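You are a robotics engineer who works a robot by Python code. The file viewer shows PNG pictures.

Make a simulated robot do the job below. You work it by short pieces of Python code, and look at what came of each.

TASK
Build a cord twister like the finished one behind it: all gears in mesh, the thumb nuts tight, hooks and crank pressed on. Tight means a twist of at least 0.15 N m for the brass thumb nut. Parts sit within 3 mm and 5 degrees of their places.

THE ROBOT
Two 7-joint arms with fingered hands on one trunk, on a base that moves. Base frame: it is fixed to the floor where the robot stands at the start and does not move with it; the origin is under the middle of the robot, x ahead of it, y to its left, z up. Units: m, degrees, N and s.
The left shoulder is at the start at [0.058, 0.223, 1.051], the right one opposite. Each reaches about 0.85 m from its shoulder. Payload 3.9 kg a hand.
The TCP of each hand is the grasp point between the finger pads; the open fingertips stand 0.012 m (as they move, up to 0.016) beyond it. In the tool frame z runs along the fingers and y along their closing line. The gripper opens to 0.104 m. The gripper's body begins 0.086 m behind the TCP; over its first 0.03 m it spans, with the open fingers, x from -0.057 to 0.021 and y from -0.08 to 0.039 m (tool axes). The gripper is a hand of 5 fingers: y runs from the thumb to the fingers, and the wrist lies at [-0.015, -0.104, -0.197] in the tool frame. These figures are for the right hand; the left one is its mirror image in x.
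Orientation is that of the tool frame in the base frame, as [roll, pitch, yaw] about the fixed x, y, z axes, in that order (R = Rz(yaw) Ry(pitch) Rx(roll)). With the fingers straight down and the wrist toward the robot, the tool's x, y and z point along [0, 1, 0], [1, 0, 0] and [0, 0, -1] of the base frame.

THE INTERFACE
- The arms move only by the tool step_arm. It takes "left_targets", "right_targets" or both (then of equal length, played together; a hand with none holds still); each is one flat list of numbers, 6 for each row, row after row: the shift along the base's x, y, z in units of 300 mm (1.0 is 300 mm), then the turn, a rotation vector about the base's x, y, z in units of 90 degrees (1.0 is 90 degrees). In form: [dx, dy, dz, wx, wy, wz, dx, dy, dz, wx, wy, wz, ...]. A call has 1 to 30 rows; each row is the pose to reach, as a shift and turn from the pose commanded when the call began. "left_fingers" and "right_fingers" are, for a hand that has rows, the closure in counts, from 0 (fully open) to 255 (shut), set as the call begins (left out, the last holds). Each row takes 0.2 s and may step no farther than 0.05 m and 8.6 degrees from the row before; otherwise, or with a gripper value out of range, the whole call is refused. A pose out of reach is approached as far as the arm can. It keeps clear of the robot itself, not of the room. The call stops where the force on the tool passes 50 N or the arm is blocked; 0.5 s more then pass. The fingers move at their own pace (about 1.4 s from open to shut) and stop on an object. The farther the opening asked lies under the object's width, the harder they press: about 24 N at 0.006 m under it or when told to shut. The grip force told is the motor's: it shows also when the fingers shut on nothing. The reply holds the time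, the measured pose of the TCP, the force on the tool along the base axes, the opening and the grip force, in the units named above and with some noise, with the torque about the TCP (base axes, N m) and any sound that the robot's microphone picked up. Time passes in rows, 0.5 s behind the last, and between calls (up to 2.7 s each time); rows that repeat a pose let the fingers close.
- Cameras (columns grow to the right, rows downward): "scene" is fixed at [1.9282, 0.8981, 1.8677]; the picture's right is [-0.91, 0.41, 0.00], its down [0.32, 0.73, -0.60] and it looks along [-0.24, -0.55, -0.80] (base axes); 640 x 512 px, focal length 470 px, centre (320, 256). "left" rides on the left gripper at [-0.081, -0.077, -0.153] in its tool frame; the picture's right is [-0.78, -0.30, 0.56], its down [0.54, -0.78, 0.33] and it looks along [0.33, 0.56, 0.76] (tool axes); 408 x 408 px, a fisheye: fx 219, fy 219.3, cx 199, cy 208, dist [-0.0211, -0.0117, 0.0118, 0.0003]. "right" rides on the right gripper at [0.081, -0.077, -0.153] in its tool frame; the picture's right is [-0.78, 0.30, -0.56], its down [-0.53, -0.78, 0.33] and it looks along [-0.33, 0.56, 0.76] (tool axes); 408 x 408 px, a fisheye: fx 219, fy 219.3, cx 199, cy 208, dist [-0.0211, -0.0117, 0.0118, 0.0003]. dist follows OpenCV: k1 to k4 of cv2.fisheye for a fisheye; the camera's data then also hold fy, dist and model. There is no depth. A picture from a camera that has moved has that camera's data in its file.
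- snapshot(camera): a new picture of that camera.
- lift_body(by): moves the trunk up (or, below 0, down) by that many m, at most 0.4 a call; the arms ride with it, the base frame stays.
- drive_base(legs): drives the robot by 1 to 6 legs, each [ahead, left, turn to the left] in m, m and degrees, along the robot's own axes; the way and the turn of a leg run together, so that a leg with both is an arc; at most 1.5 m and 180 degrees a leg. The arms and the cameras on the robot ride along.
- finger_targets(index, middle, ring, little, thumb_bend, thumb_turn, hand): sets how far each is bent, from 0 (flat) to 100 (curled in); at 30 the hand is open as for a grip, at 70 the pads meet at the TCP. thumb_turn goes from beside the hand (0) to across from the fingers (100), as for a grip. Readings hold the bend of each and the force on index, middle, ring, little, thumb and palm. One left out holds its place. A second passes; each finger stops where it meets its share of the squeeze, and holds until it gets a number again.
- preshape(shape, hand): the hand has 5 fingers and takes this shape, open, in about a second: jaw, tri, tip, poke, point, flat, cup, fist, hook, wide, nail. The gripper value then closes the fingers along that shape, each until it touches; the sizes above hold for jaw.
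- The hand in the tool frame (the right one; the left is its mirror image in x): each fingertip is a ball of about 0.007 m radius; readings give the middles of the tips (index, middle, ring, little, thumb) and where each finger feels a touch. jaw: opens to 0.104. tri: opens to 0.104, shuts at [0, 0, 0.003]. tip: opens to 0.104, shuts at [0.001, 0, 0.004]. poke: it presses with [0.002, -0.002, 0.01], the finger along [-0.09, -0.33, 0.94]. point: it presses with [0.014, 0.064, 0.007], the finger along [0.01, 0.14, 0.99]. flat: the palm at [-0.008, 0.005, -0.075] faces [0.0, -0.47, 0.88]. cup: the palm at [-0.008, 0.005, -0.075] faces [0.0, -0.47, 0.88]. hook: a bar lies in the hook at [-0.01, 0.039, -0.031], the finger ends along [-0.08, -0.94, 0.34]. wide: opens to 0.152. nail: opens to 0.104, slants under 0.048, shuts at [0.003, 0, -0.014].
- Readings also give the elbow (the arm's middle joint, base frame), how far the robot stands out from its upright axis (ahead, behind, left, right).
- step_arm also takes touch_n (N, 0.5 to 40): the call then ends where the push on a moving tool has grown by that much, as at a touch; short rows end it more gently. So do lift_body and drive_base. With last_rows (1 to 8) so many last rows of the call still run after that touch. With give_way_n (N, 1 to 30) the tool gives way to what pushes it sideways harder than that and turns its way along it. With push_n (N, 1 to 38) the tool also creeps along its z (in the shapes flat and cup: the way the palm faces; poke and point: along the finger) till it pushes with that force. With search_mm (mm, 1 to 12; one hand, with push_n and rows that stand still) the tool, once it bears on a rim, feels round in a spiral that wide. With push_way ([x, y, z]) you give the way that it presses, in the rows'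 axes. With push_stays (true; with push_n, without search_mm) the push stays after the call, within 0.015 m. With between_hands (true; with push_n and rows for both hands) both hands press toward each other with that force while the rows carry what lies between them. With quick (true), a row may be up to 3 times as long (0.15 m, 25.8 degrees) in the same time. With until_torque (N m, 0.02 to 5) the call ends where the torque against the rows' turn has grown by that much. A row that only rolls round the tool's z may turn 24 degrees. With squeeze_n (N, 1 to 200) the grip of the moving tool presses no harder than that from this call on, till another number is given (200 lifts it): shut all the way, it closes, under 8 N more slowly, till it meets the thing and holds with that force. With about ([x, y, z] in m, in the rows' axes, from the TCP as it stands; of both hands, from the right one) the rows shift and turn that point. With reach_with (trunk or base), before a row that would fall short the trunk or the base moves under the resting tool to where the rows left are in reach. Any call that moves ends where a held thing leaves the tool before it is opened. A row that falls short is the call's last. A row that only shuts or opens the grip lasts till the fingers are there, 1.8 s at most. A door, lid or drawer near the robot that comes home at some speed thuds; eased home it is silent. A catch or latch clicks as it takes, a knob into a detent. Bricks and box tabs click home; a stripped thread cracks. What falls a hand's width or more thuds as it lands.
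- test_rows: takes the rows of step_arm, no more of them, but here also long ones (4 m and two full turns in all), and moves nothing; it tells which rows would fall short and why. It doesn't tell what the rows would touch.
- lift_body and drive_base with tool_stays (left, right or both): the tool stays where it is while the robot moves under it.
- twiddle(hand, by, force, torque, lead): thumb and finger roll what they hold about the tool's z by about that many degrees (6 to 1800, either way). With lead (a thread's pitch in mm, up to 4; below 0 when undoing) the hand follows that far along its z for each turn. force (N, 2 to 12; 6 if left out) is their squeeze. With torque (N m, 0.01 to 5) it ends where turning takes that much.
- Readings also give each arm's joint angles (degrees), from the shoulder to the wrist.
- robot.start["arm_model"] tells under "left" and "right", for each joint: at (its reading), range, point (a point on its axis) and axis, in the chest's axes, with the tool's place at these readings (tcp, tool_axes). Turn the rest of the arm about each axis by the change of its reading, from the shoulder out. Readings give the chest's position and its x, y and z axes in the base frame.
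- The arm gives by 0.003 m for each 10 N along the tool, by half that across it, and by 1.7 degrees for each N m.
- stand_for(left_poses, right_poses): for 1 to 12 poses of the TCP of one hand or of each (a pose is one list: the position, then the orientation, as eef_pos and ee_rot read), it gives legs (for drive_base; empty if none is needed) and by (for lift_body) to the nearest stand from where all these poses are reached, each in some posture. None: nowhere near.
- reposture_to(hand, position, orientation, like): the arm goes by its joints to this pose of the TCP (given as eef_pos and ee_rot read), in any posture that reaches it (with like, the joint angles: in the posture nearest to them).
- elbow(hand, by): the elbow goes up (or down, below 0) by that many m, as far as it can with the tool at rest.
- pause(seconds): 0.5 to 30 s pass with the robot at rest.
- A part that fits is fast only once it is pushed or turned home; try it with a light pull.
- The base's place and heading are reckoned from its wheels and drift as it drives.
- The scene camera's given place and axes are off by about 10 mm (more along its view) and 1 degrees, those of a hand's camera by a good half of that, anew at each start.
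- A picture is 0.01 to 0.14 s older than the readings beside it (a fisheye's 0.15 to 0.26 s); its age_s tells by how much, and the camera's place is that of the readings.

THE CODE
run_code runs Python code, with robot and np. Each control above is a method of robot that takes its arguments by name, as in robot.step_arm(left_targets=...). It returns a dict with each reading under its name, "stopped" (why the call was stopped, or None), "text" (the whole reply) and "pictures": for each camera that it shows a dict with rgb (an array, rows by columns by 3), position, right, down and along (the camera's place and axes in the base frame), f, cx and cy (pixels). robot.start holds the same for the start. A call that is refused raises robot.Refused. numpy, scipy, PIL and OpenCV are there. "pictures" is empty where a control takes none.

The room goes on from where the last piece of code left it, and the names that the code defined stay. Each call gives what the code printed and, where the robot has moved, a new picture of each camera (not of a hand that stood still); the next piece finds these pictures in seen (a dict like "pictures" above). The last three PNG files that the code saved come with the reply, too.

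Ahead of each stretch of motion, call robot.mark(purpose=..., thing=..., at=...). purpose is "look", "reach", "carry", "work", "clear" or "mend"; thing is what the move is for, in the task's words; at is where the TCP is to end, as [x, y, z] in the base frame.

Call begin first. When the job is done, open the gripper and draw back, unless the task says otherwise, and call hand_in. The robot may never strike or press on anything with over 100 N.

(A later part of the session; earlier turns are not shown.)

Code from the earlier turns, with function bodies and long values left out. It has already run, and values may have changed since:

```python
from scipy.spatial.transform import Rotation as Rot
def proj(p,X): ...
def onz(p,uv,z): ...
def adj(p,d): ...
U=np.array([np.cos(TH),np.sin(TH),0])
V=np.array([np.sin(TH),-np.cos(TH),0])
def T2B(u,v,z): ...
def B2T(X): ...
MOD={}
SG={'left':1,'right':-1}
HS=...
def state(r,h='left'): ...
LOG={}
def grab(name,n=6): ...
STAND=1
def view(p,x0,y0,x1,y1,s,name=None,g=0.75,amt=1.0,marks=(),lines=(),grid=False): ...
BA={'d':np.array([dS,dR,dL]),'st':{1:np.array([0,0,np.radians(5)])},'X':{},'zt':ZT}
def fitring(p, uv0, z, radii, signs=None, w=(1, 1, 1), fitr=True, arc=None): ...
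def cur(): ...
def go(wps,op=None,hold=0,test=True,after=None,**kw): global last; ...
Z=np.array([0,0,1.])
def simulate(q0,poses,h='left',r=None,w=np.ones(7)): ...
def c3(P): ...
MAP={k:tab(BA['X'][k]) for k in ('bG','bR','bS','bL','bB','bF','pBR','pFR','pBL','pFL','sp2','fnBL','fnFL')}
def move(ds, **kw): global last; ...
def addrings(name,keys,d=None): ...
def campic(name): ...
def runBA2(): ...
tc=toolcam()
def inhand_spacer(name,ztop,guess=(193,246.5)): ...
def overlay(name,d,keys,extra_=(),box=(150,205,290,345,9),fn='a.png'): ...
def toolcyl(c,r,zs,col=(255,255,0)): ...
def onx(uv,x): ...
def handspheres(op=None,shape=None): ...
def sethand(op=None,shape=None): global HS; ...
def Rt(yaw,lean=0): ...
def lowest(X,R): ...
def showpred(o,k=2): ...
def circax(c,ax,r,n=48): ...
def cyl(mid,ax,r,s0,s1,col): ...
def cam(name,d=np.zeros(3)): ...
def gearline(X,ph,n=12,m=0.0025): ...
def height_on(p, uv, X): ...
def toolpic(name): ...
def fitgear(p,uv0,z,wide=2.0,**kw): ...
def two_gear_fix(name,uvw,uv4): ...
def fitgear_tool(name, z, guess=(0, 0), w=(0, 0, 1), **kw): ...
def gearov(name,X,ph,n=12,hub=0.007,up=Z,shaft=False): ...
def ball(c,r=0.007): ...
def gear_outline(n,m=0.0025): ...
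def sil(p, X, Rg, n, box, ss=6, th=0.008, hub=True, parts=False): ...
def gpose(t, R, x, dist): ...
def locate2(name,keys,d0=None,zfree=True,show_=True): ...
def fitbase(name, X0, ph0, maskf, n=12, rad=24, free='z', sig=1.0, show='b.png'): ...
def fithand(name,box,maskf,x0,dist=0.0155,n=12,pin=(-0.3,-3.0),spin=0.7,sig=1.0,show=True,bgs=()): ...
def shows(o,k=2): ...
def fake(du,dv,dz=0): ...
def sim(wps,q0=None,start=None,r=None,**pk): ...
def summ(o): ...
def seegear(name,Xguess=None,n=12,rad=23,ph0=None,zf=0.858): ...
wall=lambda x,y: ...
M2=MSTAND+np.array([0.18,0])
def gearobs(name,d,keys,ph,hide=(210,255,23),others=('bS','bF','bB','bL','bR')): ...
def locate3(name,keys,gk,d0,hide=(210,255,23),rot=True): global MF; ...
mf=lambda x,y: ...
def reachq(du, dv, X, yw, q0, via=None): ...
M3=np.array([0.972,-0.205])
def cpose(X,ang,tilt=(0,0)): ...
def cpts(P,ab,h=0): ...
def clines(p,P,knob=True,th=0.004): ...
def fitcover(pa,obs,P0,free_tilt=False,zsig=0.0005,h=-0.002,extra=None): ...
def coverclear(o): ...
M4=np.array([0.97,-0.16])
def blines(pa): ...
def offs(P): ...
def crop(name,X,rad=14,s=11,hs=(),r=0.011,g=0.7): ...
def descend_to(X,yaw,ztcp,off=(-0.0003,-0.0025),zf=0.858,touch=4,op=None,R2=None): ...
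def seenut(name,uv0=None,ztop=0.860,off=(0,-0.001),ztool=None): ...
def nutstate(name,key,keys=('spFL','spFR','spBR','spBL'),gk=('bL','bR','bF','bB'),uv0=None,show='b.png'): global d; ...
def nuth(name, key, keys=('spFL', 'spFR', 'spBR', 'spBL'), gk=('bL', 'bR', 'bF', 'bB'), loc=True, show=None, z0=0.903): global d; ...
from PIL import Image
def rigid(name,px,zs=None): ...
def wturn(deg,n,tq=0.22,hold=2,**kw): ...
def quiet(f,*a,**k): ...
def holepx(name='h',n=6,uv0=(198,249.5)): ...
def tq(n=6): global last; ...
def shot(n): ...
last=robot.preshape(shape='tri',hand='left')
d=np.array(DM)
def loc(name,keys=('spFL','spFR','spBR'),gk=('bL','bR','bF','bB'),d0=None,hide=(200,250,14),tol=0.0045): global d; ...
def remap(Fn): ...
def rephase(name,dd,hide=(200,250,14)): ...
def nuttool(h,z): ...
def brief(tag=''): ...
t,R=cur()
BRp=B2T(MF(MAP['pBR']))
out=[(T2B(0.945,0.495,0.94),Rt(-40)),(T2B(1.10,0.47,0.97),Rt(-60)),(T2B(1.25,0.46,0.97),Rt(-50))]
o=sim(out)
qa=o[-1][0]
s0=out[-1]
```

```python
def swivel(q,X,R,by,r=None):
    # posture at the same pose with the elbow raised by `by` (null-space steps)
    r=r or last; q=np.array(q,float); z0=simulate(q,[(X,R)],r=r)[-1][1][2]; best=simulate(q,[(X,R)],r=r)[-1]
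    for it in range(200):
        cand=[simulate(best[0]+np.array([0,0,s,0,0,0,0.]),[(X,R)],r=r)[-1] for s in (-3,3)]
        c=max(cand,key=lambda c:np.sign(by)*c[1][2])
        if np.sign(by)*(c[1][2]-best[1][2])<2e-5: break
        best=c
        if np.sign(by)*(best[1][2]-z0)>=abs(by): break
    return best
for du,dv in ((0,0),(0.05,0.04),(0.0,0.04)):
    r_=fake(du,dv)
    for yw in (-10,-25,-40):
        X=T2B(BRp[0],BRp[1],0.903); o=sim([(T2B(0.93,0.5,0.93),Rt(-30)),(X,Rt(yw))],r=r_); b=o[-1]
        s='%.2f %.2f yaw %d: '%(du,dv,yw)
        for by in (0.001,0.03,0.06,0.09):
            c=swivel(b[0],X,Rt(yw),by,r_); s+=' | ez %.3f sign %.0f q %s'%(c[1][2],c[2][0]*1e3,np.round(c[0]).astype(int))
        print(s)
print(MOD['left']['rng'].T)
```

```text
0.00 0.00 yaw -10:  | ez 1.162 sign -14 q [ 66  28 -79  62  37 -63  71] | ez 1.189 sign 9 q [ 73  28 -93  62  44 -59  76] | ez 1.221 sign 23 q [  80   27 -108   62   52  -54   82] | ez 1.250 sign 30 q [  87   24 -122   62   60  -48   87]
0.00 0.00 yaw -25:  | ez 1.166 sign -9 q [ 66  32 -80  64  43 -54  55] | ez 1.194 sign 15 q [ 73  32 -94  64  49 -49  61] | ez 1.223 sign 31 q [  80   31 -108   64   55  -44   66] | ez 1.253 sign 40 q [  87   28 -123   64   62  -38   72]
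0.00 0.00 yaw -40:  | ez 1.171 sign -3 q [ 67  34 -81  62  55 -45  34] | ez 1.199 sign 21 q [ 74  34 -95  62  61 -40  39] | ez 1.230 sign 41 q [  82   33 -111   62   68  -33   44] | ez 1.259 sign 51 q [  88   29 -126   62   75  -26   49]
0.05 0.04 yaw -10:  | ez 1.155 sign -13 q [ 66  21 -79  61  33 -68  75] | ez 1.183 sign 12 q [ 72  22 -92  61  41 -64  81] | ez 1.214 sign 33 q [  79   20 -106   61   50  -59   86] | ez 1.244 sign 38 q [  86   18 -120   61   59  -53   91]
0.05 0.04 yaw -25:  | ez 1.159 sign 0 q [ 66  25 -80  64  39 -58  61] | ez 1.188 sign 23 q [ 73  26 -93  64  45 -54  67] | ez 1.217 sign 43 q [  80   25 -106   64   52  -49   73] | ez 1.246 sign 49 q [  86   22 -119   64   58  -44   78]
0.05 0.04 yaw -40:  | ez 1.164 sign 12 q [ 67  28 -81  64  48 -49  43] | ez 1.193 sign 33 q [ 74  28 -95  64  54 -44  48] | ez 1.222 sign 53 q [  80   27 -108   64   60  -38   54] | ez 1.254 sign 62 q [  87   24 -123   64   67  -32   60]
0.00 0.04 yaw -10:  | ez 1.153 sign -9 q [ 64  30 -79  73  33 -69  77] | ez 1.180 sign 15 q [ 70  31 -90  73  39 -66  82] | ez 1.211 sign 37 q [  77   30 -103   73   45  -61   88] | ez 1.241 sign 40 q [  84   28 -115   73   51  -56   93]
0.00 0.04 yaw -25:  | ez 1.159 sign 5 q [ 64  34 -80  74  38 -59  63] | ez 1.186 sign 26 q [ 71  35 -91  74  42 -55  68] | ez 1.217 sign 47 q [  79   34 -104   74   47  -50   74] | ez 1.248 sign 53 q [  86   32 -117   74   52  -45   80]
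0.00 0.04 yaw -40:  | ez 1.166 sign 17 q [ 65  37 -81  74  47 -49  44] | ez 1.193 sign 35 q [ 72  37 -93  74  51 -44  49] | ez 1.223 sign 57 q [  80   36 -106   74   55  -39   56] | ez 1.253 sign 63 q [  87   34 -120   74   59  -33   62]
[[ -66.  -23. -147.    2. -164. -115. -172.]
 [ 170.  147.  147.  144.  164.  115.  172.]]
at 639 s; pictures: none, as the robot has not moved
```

```python
for yp,ym,zm in ((20,-10,0.96),(30,0,0.96),(40,5,0.96),(30,-20,0.96),(20,10,0.97),(45,20,0.96)):
    w1=[(T2B(0.945,0.497,0.935),Rt(-35)),(T2B(1.12,0.48,zm),Rt(ym)),(T2B(1.40,0.47,zm),Rt(yp)),(T2B(1.455,0.465,0.925),Rt(yp))]
    o1=sim(w1); w1b=[(T2B(1.46,0.47,0.862),Rt(yp))]; o1b=sim(w1b,q0=o1[-1][0],start=w1[-1])
    w2=[(T2B(1.45,0.47,0.95),Rt(yp)),(T2B(1.12,0.485,zm),Rt(ym)),(T2B(0.95,0.49,0.945),Rt(-25))]
    o2=sim(w2,q0=o1b[-1][0],start=w1b[-1]); w3=[(T2B(BRp[0],BRp[1],0.93),Rt(-25))]; o3=sim(w3,q0=o2[-1][0],start=w2[-1])
    print(yp,ym,len(o1),'q6 max %.0f'%max(x[0][5] for x in o1+o1b),summ(o1),'|',summ(o1b),'|',summ(o2),'ez %.3f'%o2[-1][1][2],'|',summ(o3),'ez %.3f'%o3[-1][1][2])
```

```text
20 -10 15 q6 max -13 sign 49 wall 4 self 309 err 0.000 lim 41 endq [ 47 103 -92  80  65 -21  64] | sign 278 wall 35 self 359 err 0.000 lim 46 endq [  46   94 -100   71   57  -13   76] | sign 43 wall 14 self 306 err 0.000 lim 42 endq [ 63  59 -76  90  47 -55  53] ez 1.198 | sign 1 wall 6 self 258 err 0.000 lim 56 endq [ 67  33 -77  67  43 -57  54] ez 1.173
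30 0 16 q6 max -22 sign 49 wall 4 self 309 err 0.000 lim 40 endq [ 48 102 -91  82  57 -29  79] | sign 281 wall 36 self 359 err 0.000 lim 47 endq [ 46  94 -98  73  51 -22  89] | sign 43 wall 14 self 306 err 0.000 lim 41 endq [ 63  59 -76  90  47 -54  53] ez 1.199 | sign 2 wall 6 self 258 err 0.000 lim 56 endq [ 67  33 -78  67  43 -57  54] ez 1.173
40 5 16 q6 max -31 sign 49 wall 4 self 309 err 0.000 lim 40 endq [ 48 101 -89  82  55 -38  89] | sign 281 wall 39 self 360 err 0.000 lim 48 endq [ 45  92 -95  73  51 -31  97] | sign 43 wall 14 self 306 err 0.000 lim 41 endq [ 63  59 -76  90  47 -54  53] ez 1.199 | sign 2 wall 6 self 258 err 0.000 lim 56 endq [ 67  33 -78  67  43 -57  54] ez 1.173
30 -20 15 q6 max -22 sign 49 wall 4 self 309 err 0.000 lim 42 endq [ 50 102 -92  82  57 -30  79] | sign 281 wall 36 self 359 err 0.000 lim 47 endq [  48   94 -100   73   51  -22   89] | sign 43 wall 14 self 306 err 0.000 lim 44 endq [ 63  59 -76  90  47 -55  53] ez 1.198 | sign 2 wall 6 self 258 err 0.000 lim 56 endq [ 67  33 -77  67  43 -57  54] ez 1.173
20 10 17 q6 max -13 sign 49 wall 4 self 309 err 0.000 lim 39 endq [ 47 103 -92  80  65 -21  64] | sign 278 wall 35 self 359 err 0.000 lim 46 endq [  46   94 -100   71   57  -13   76] | sign 43 wall 14 self 306 err 0.000 lim 40 endq [ 64  59 -77  90  47 -54  53] ez 1.200 | sign 3 wall 6 self 258 err 0.000 lim 56 endq [ 68  33 -78  67  44 -57  54] ez 1.175
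45 20 18 q6 max -35 sign 46 wall 4 self 309 err 0.000 lim 41 endq [ 47 100 -87  82  55 -42  93] | sign 275 wall 40 self 360 err 0.000 lim 49 endq [ 44  92 -93  73  52 -35 100] | sign 43 wall 14 self 306 err 0.000 lim 41 endq [ 63  59 -77  90  47 -54  53] ez 1.199 | sign 2 wall 6 self 258 err 0.000 lim 56 endq [ 68  33 -78  67  43 -57  54] ez 1.173
at 639 s; pictures: none, as the robot has not moved
```

```python
w1=[(T2B(0.938,0.503,0.94),Rt(-36)),(T2B(1.12,0.48,0.97),Rt(-15)),(T2B(1.40,0.47,0.97),Rt(22)),(T2B(1.452,0.465,0.945),Rt(25))]
print(summ(sim(w1)))
robot.mark(purpose='reach',thing='brass thumb nut',at=[float(x) for x in T2B(1.452,0.47,0.862)])
go(w1,blend=0.02)
last=robot.preshape(shape='tip',hand='left'); sethand(0.104,'tip'); state(last)
q=grab('n40',10); view(q,110,160,330,380,4.5,'a.png',g=0.6,amt=1.2,grid=True)
```

```text
sign 50 wall -0 self 309 err 0.000 lim 41 endq [ 51 105 -91  83  62 -28  69]
t 643.7 stopped None | tcp [1.454  0.4682 0.942 ] yaw 24.7 tilt 0.54 elbow [1.439 0.12  1.319] q [50.9, 104.2, -91.1, 82.9, 61.3, -28.2, 69.1] clear sign 272 wall 37 chest z 1.2788
   F(u,v,z) [-0.2  0.8  0.6] M [0.03, 0.03, 0.0] open 0.0276 grip 0.1 ff [0.0, 0.0, 0.0, 0.0, 0.1, 0.0] bend [59.0, 59.0, 95.0, 96.0, 59.0, 100.0]
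    ["left joints allow a turn about the tool's z of: [10.0, -110.0]"]
   cam tcp [1.4541 0.4675 0.9395] yaw 24.8 z axis [-0.0003  0.0076 -1.    ]
t 644.6 stopped None | tcp [1.4542 0.4682 0.9421] yaw 24.7 tilt 0.58 elbow [1.439 0.12  1.319] q [50.9, 104.3, -91.1, 82.9, 61.3, -28.2, 69.2] clear sign 272 wall 16 chest z 1.2788
   F(u,v,z) [0.3 0.4 0.6] M [-0.02, -0.04, 0.02] open 0.0994 grip 0.1 ff [0.0, 0.0, 0.0, 0.0, 0.1, 0.0] bend [30.0, 91.0, 95.0, 96.0, 33.0, 97.0]
at 645 s; pictures: scene, left, a.png
```

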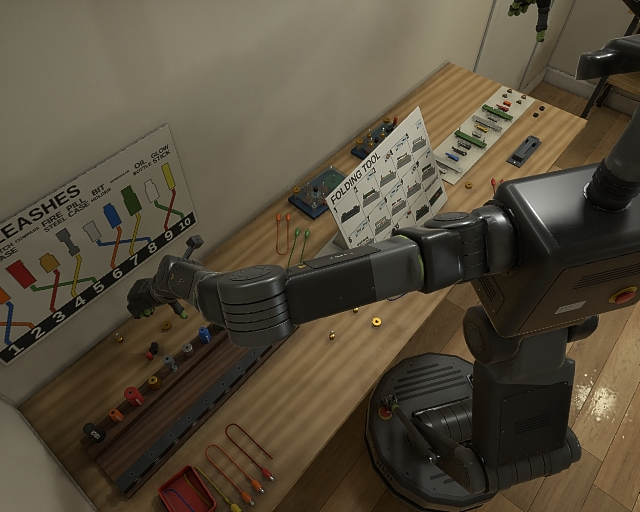

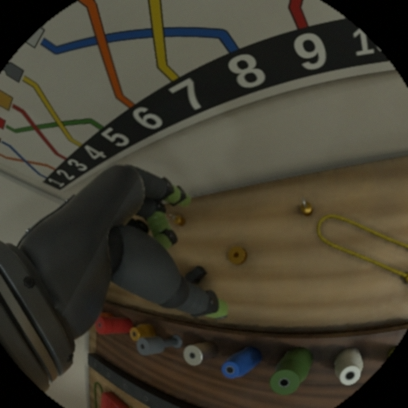

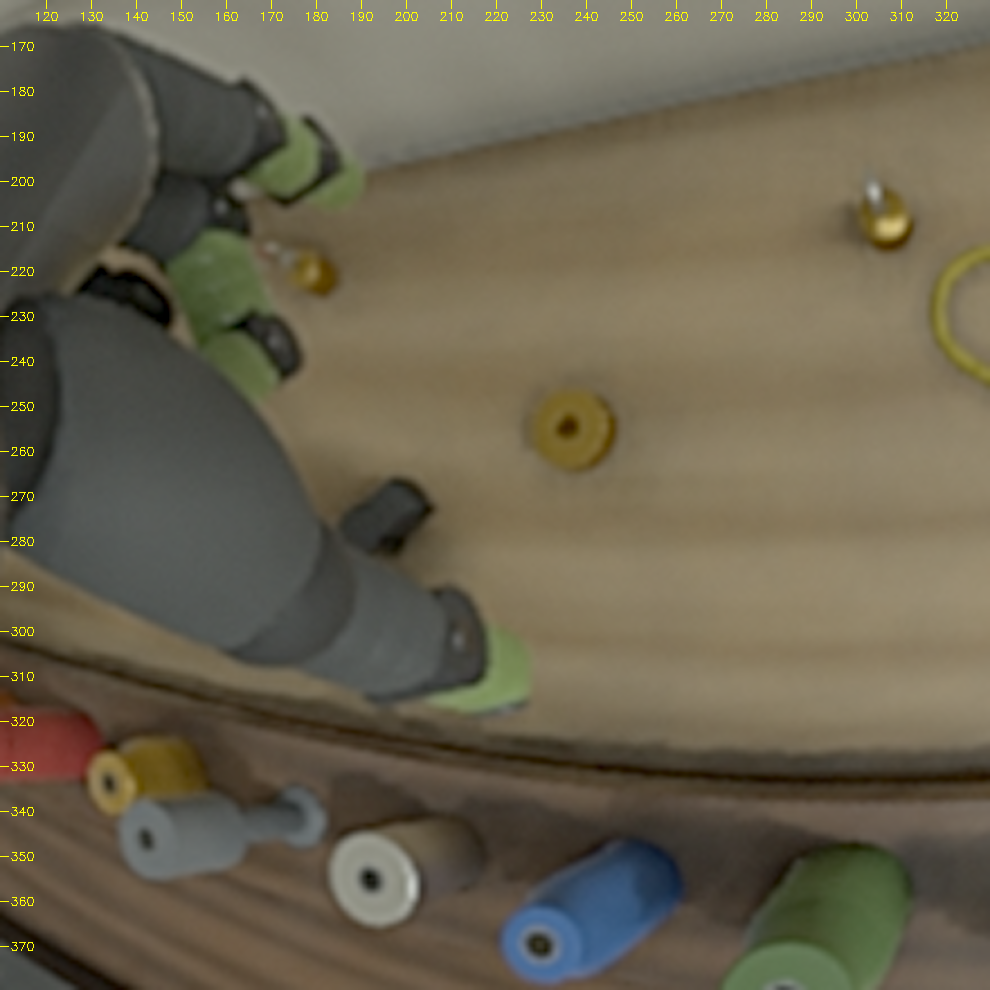

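```python
X4,gt=seenut('n40',uv0=np.array([236,254.5]))
pa=adj(LOG['n40'],BA['d'][2]); print('h1',B2T(onz(pa,np.array([179,220.]),0.86)),'h2',B2T(onz(pa,np.array([306.3,207.]),0.862)),'crank weight',B2T(onz(pa,np.array([196,273.]),0.86)))
pg=adj(LOG['gg0'],BA['d'][2]); print(B2T(pg['position']),[B2T(onz(pg,np.array([307.5,279]),z_)) for z_ in (0.87,0.88,0.89)],B2T(onz(pg,np.array([322,264.]),0.864)))
sethand(0.032,'tip'); R=Rt(25); H=HS.copy(); H[:,0]*=-SG['left']; P=np.array([B2T(X4+Z*0.002+R@h_[:3]) for h_ in H]); 
for p_,h_ in zip(P,H):
    if p_[2]-h_[3]<0.925 and h_[0]>0.015: print(np.round(p_,3),round(h_[3],3))
ims=[]
for n in ('gg0','gg1','gg2','gg3'):
    p_=adj(LOG[n],BA['d'][2]); c=np.round(proj(p_,T2B(1.525,0.44,0.865))).astype(int); print(n,c,B2T(p_['position']))
    if 35<c[0]<373 and 35<c[1]<373: ims.append(view(LOG[n],c[0]-35,c[1]-35,c[0]+35,c[1]+35,7,None,g=0.6,amt=1.2,grid=True))
Image.fromarray(np.hstack(ims)).save('b.png')
```

```text
nut [235.8 254.5] [1.4551 0.4755 0.8587] tool [-3.4  7.4 80.8]
h1 [1.5454 0.5297 0.86  ] h2 [1.3687 0.5187 0.862 ] crank weight [1.509  0.4539 0.86  ]
[1.5156 0.4197 1.1019] [array([1.5395, 0.431 , 0.87  ]), array([1.5385, 0.4305, 0.88  ]), array([1.5375, 0.43  , 0.89  ])] [1.5232 0.4448 0.864 ]
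[1.484 0.475 0.891] 0.01
[1.495 0.462 0.901] 0.009
[1.476 0.458 0.901] 0.009
gg0 [321 269] [1.5156 0.4197 1.1019]
gg1 [329 282] [1.5247 0.4356 1.0555]
gg2 [330 280] [1.5252 0.435  1.0255]
gg3 [227 492] [1.1829 0.3494 1.1143]
at 645 s; pictures: a.png, b.png
```

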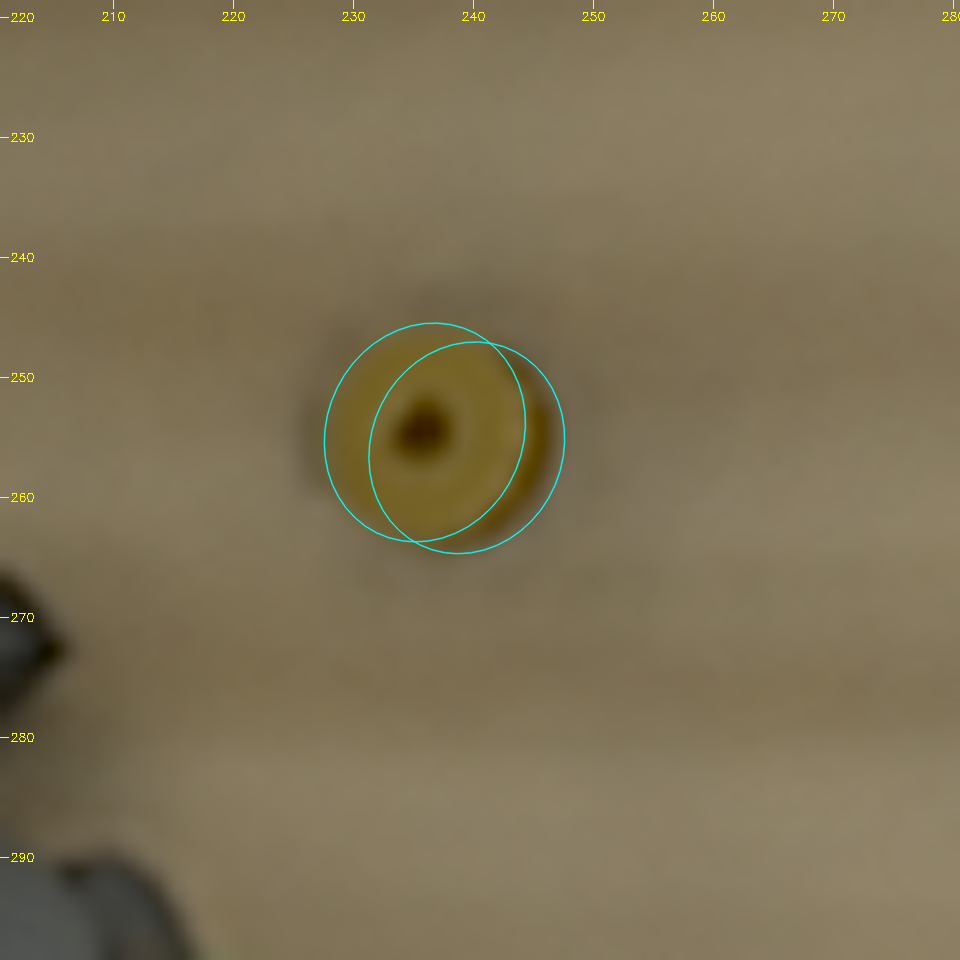

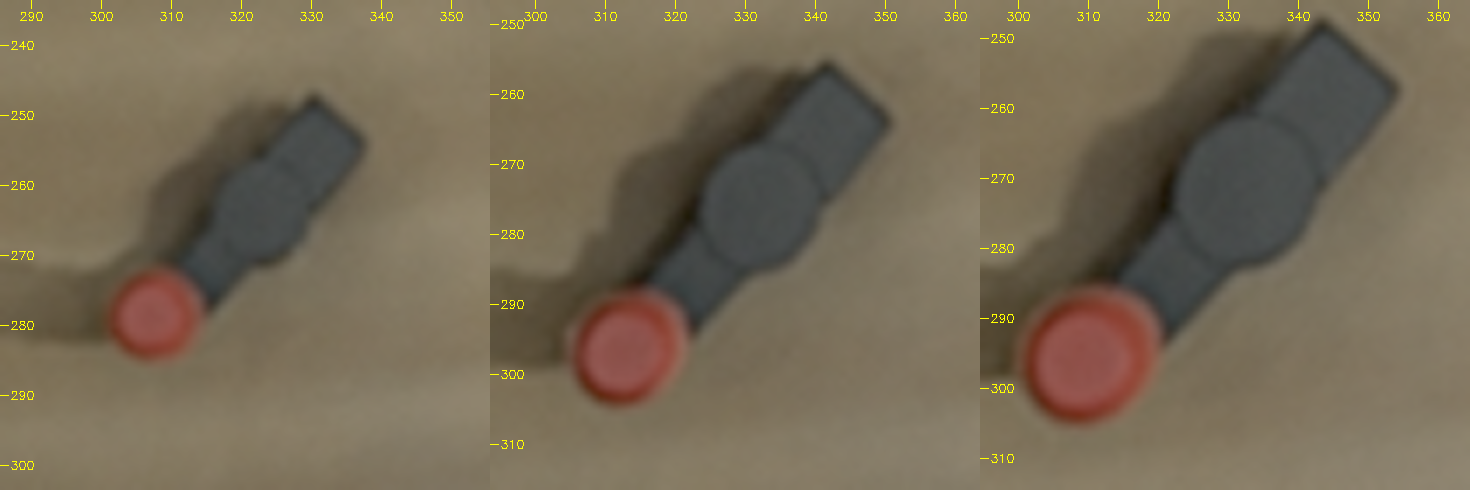

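```python
t,R=cur(); R2=Rt(25); tg=X4-R2@np.array([0,-0.001,0]); tg[2]=X4[2]+0.007; dl=tg-t; lat=dl*[1,1,0]; w=Rot.from_matrix(R2@R.T).as_rotvec()*180/np.pi; print(dl*1e3,w)
robot.mark(purpose='reach',thing='brass thumb nut',at=[float(x) for x in tg-Z*0.004])
move([np.r_[lat*a+Z*dl[2]*b,w*a] for a,b in ((0.3,0.08),(0.7,0.28),(1,0.52),(1,0.74),(1,0.9),(1,1),(1,1))],op=0.032)
X4,gt=seenut('n41'); print(last['left_fingertips'][0],last['left_fingertips'][4])
```

```text
[  4.1715  -8.1114 -73.8152] [-0.1624  0.4192  0.2222]
t 646.5 stopped None | tcp [1.4539 0.4759 0.8681] yaw 24.8 tilt 0.32 elbow [1.417 0.158 1.282] q [47.9, 94.2, -98.9, 72.8, 52.4, -19.1, 83.0] clear sign 289 wall 30 chest z 1.2789
   F(u,v,z) [ 0.5 -0.8  0.3] M [0.04, -0.01, -0.01] open 0.0313 grip 0.0 ff [0.0, 0.1, 0.0, 0.0, 0.0, 0.0] bend [59.0, 93.0, 95.0, 96.0, 58.0, 100.0]
    ["left joints allow a turn about the tool's z of: [10.0, -100.0]"]
   cam tcp [1.4533 0.4749 0.8676] dz read -74.0
nut [199.8 250.2] [1.4543 0.475  0.8598] tool [0.9 0.5 7.9]
[0.0001, 0.021, 0.0026] [-0.0001, -0.023, 0.0032]
at 647 s; pictures: scene, left, a.png
```

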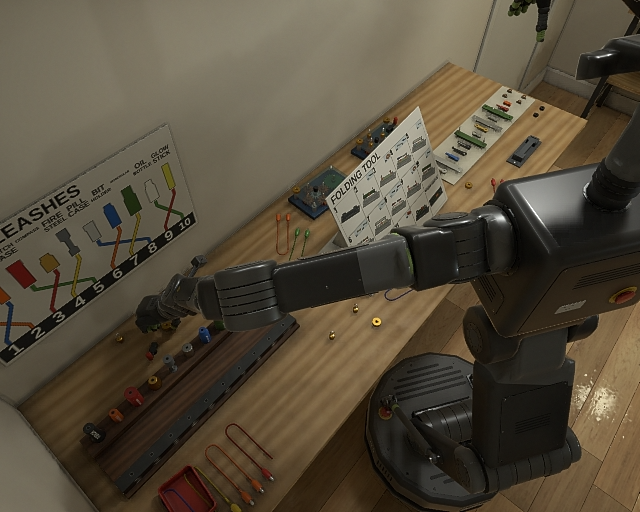

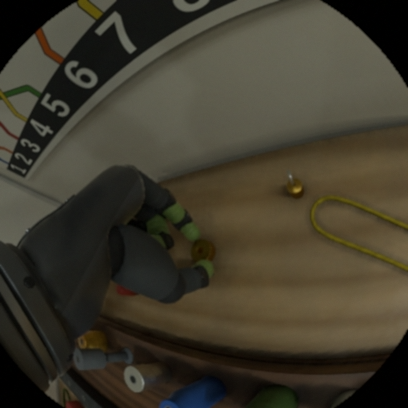

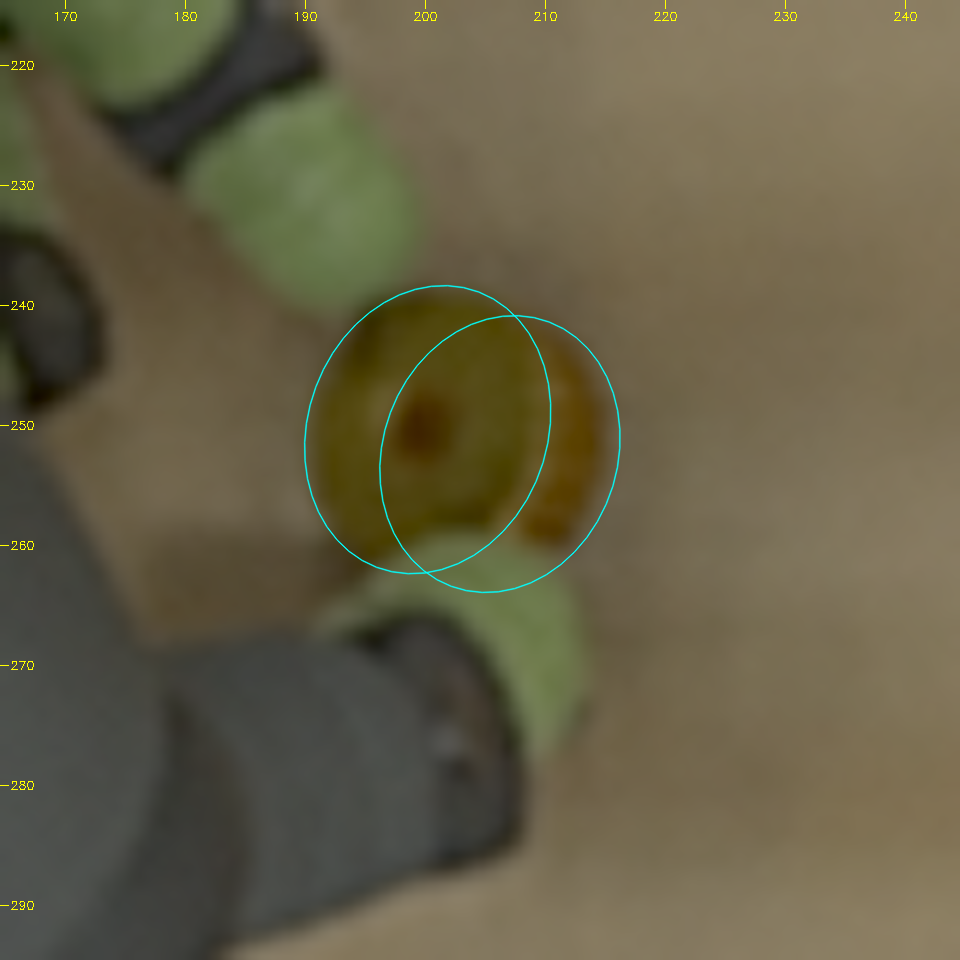

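```python
t,R=cur(); lat=R@np.array([0.0009,0.0012,0]); lat[2]=0
quiet(move,[lat*0.7-Z*0.002,lat-Z*0.004,lat-Z*0.005,lat-Z*0.005,lat-Z*0.005],push_n=1.5); brief('down')
h=holepx('n42',6); print(h,nuttool(h,0.0013)*1e3)
```

```text
down t 647.8 None tcp [1.4543 0.478  0.8625] yaw 24.8 M [0.05, 0.05, 0.0] Ftool [-0.3  0.7 -1.9] [ 0.2 -0.1 -2.4] ff [0.0, 0.0, 2.1] idx [ 0.  23.8  4. ] mid [  9.2  -4.2 -46.8] th [ -0.3 -23.4   3.7]  [-, -, -, -, [-0.0032, -0.0273, 0.0121]]
[200.4054 251.2061] [-2.8232 -3.8171  1.3   ]
at 648 s; pictures: scene, left
```

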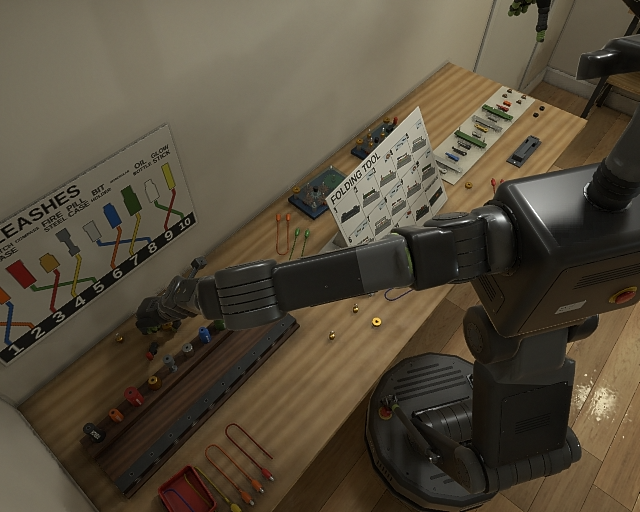

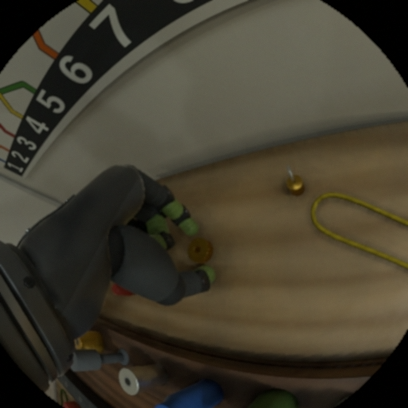

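```python
X4,gt=seenut('n42',ztool=0.0018)
```

```text
nut [197.2 249.4] [1.4556 0.4739 0.8591] tool [-0.2 -0.5  1.8]
at 648 s; pictures: a.png
```

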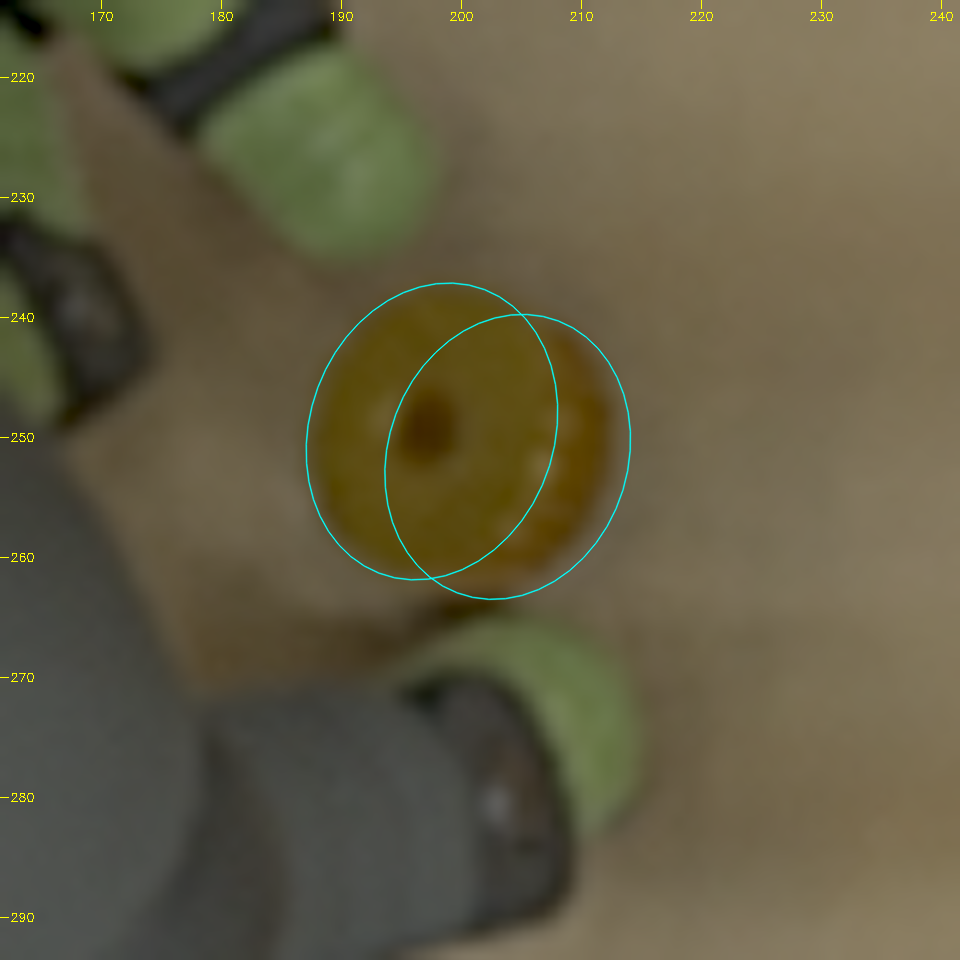

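```python
quiet(move,[np.zeros(3)]*5,left_fingers=255,squeeze_n=5,push_n=1); brief('pinch'); print(last['left_opening'],last['left_grasp_force'])
assert 0.014<last['left_opening']<0.024 and last['left_grasp_force']>3
sethand(0.02,'tip')
w2=[(T2B(1.455,0.475,0.90),Rt(25)),(T2B(1.43,0.475,0.955),Rt(22)),(T2B(1.12,0.485,0.96),Rt(-15)),(T2B(0.97,0.49,0.945),Rt(-25))]
o=sim(w2,blend=0.02); print(len(o),summ(o),o[-1][1])
c=swivel(o[-1][0],*w2[-1],0.05); print(c[0].round(),c[1]); o3=sim([(T2B(BRp[0],BRp[1],0.93),Rt(-25)),(T2B(BRp[0],BRp[1],0.903),Rt(-25)),(T2B(BRp[0],BRp[1],0.903),Rt(-10))],q0=c[0],start=w2[-1]); print(summ(o3),o3[-1][1])
def heldnut(name,uv0=(196.7,249.1),z=0.0013):
    q=grab(name,8); c=dict(tc); c['rgbf']=q['rgbf']; uv,Xn,rr=fitring(c,np.array(uv0),z,[0.0025],[1],w=(1,1,0),fitr=False); print('nut hole',np.round(uv,2),np.round(Xn*1e3,1)); return Xn
heldnut('n43'); view(LOG['n43'],165,215,245,295,11,'a.png',g=0.6,amt=1.5,grid=True)
```

```text
pinch t 650.9 None tcp [1.4542 0.4779 0.8629] yaw 24.6 M [-0.01, -0.02, 0.0] Ftool [ 0.4 -0.2  0.5] [ 0.2 -0.  -2. ] ff [3.8, 0.1, 3.8] idx [-0.7 15.4  4.8] mid [  7.4  -2.8 -56.6] th [  0. -15.   3.]  [[-0.0003, 0.0114, 0.0041], -, -, -, [0.0004, -0.0097, 0.0028]]
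0.0182 4.8
16 sign 48 wall 20 self 310 err 0.000 lim 43 endq [ 62  62 -76  92  48 -53  52] [1.2881 0.2586 1.2027]
[  84.   62. -106.   92.   51.  -45.   62.] [1.2779 0.2719 1.2541]
sign 20 wall 12 self 254 err 0.000 lim 41 endq [  78   27 -104   61   50  -55   80] [1.0874 0.2857 1.212 ]
nut hole [196.73 247.31] [-0.7  1.1  1.3]
at 651 s; pictures: scene, left, a.png
```

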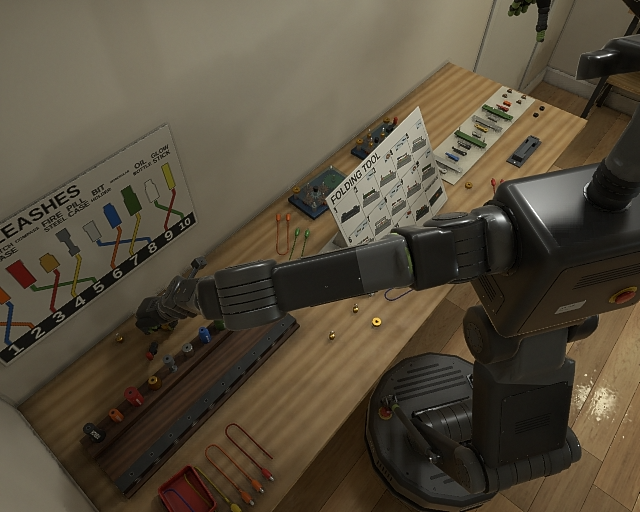

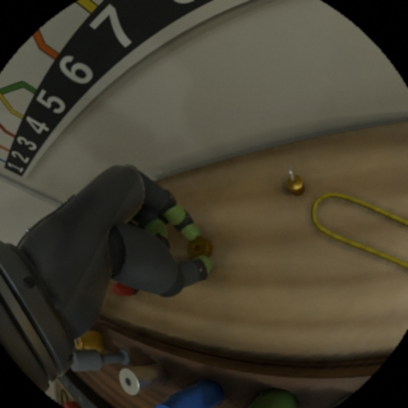

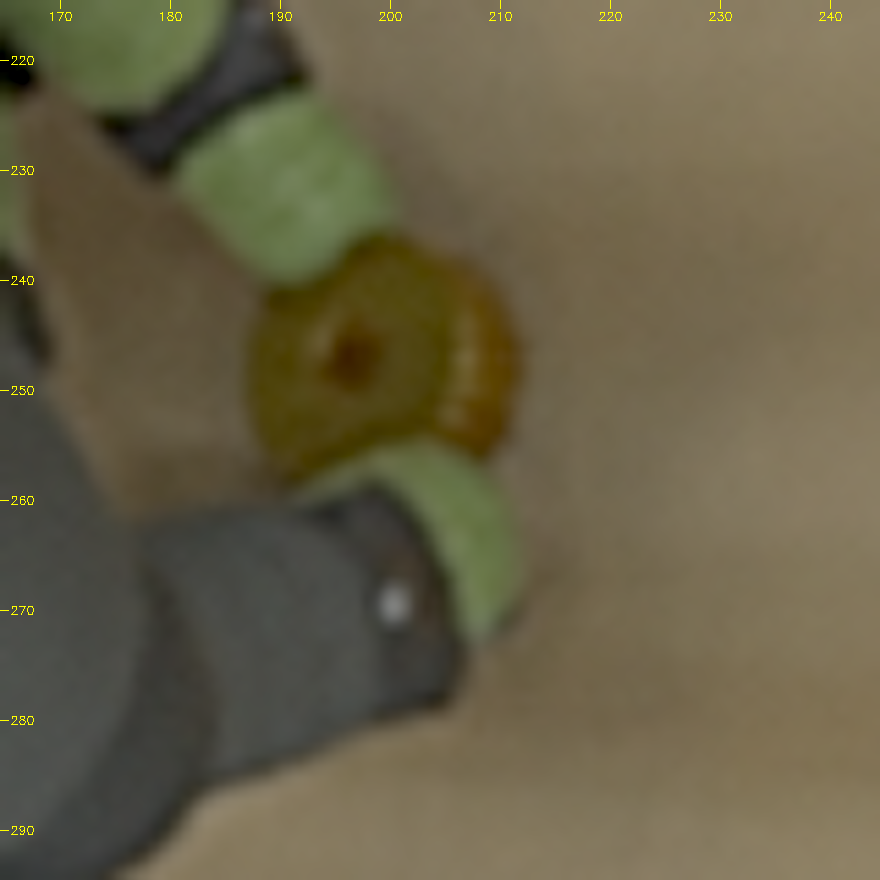

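```python
robot.mark(purpose='carry',thing='brass thumb nut',at=[float(x) for x in T2B(BRp[0],BRp[1],0.907)])
go(w2,blend=0.02)
last=robot.elbow(hand='left',by=0.06); state(last)
heldnut('n44',(196.7,247.3)); loc('n44',('spFL','spFR','spBR'),('bL','bR','bF','bB'))
view(LOG['n44'],165,150,365,350,5,'a.png',g=0.6,amt=1.2,grid=True)
```

```text
t 654.7 stopped None | tcp [0.9678 0.4932 0.9461] yaw -24.7 tilt 0.14 elbow [1.288 0.259 1.2  ] q [61.8, 62.2, -75.4, 92.0, 47.9, -53.6, 52.1] clear sign 49 wall 16 chest z 1.2776
   F(u,v,z) [-0.1 -0.3  0. ] M [0.01, 0.0, 0.02] open 0.0181 grip 5.3 ff [3.7, 0.0, 0.0, 0.0, 3.8, 0.1] bend [63.0, 100.0, 100.0, 100.0, 65.0, 100.0]
    ["left joints allow a turn about the tool's z of: [110.0, -140.0]", 'left_touch: [[0.0002, 0.0111, 0.0039], -, -, -, [-0.0005, -0.0097, 0.0031]]']
   cam tcp [0.9684 0.4927 0.9462] yaw -24.6 z axis [-0.002  -0.0006 -1.    ]
t 656.1 stopped None | tcp [0.9679 0.4936 0.946 ] yaw -24.6 tilt 0.10 elbow [1.276 0.271 1.265] q [87.7, 61.4, -111.4, 91.9, 52.0, -43.3, 63.7] clear sign 60 wall 16 chest z 1.2798
   F(u,v,z) [-0.4  1.   1.1] M [-0.02, -0.01, 0.0] open 0.0181 grip 4.9 ff [3.8, 0.0, 0.0, 0.0, 3.8, 0.0] bend [63.0, 100.0, 100.0, 100.0, 65.0, 100.0]
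    ['left_touch: [[-0.0005, 0.0107, 0.0041], -, -, -, [-0.0001, -0.0089, 0.0032]]']
nut hole [197.13 247.27] [-1.   1.   1.3]
map shift [-8.4   4.34 -0.44] rot 0.02 {'bL': [0.08, -0.02], 'bR': [-0.09, 0.11], 'bF': [-0.49, -0.06], 'bB': [-0.01, -0.26], 'spFL': [0.96, 0.12], 'spFR': [0.05, 0.32], 'spBR': [-0.07, -0.27]}
at 656 s; pictures: scene, left, a.png
```

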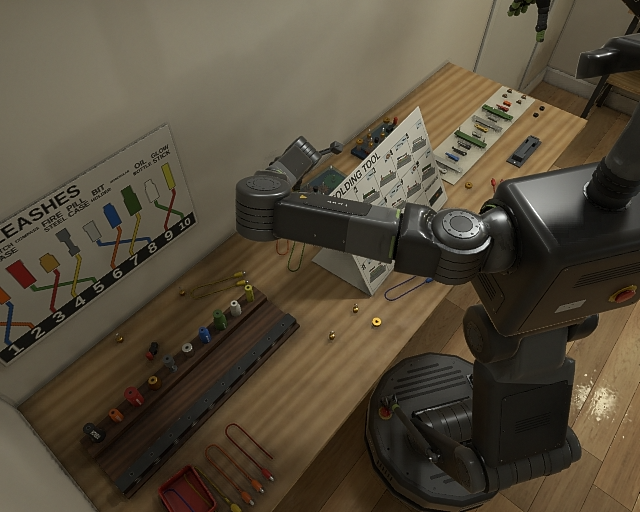

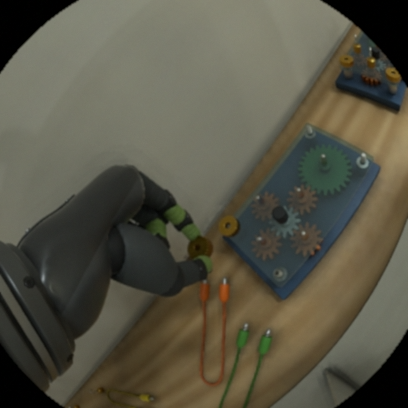

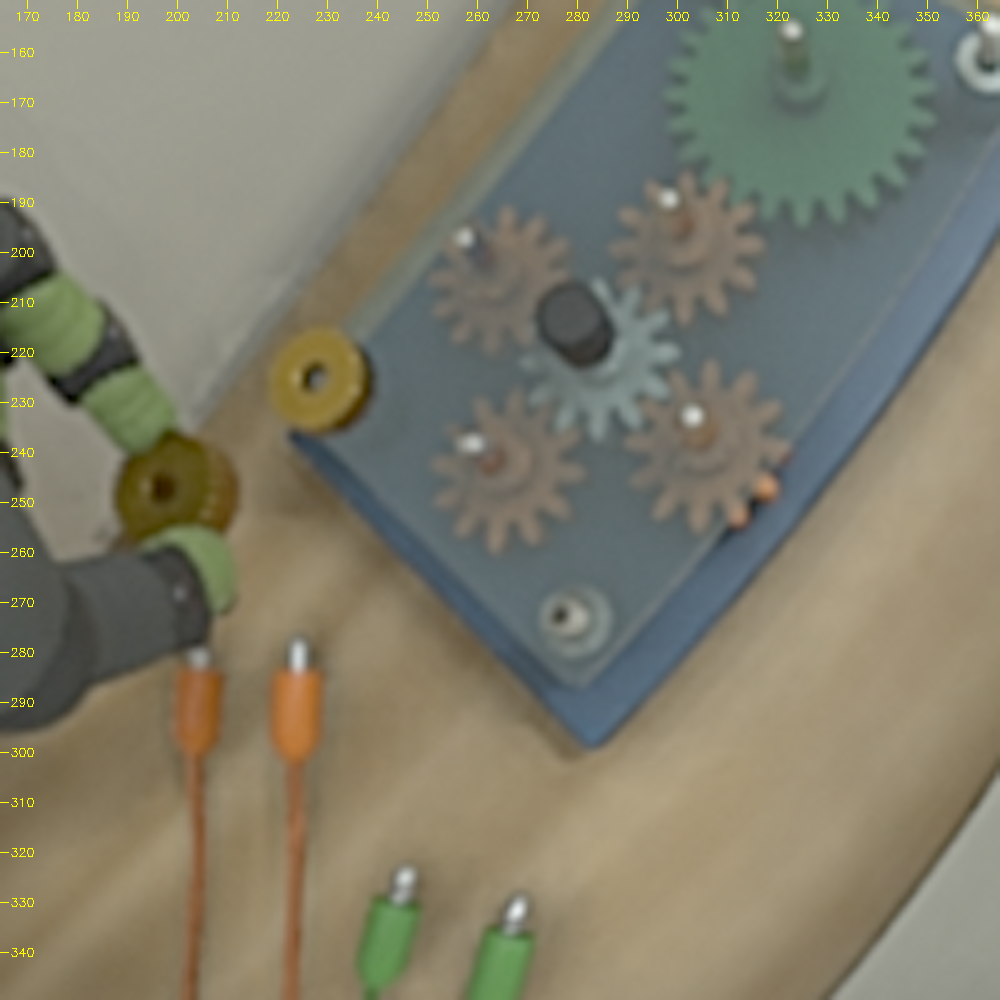

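```python
P=MF(MAP['pBR']); DM=d*[1,1,0]; R2=Rt(-22); HN=np.array([-0.0009,0.001,0.0013])
tg=P-R2@(HN*[1,1,0]); tg[2]=0.929
w3=[(tg+U*0.05+Z*0.012,R2),(tg,R2)]; o=sim(w3+[(tg-Z*0.026,R2),(tg-Z*0.026,Rt(-10))]); print(summ(o),o[-1][1])
go(w3,hold=1,step=0.035)
heldnut('n45',(196.9,247.3))
q=LOG['n45']; pa=adj(q,BA['d'][2]); mk=[proj(pa,T2B(*MAP[k])+DM) for k in MAP if k[0] in 'p' or k[:2] in ('sp','fn')]+[proj(pa,T2B(*MAP['bG'][:2],0.902)+DM)]
view(q,160,120,408,380,4,'a.png',g=0.6,amt=1.2,grid=True,marks=mk)
view(q,180,225,250,295,13,'b.png',g=0.6,amt=1.5,grid=True,marks=mk)
```

```text
sign 24 wall 12 self 256 err 0.000 lim 36 endq [  80   27 -108   62   52  -54   82] [1.0847 0.2891 1.2223]
t 658.6 stopped None | tcp [0.7989 0.4982 0.9298] yaw -22.3 tilt 0.36 elbow [1.113 0.296 1.24 ] q [82.8, 32.6, -106.6, 67.7, 55.0, -49.0, 68.9] clear sign 47 wall 12 chest z 1.2794
   F(u,v,z) [ 1.  -0.5  0.2] M [0.0, 0.01, -0.02] open 0.0188 grip 4.6 ff [3.9, 0.0, 0.0, 0.0, 3.9, 0.1] bend [63.0, 100.0, 100.0, 100.0, 64.0, 100.0]
    ["left joints allow a turn about the tool's z of: [30.0, -70.0]", 'left_touch: [[0.0007, 0.0116, 0.0034], -, -, -, [-0.0001, -0.009, 0.0034]]']
   cam tcp [0.7987 0.4976 0.9279] yaw -22.2 z axis [-0.0039  0.0028 -1.    ]
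nut hole [196.77 247.25] [-0.7  1.2  1.3]
at 659 s; pictures: scene, left, a.png, b.png
```

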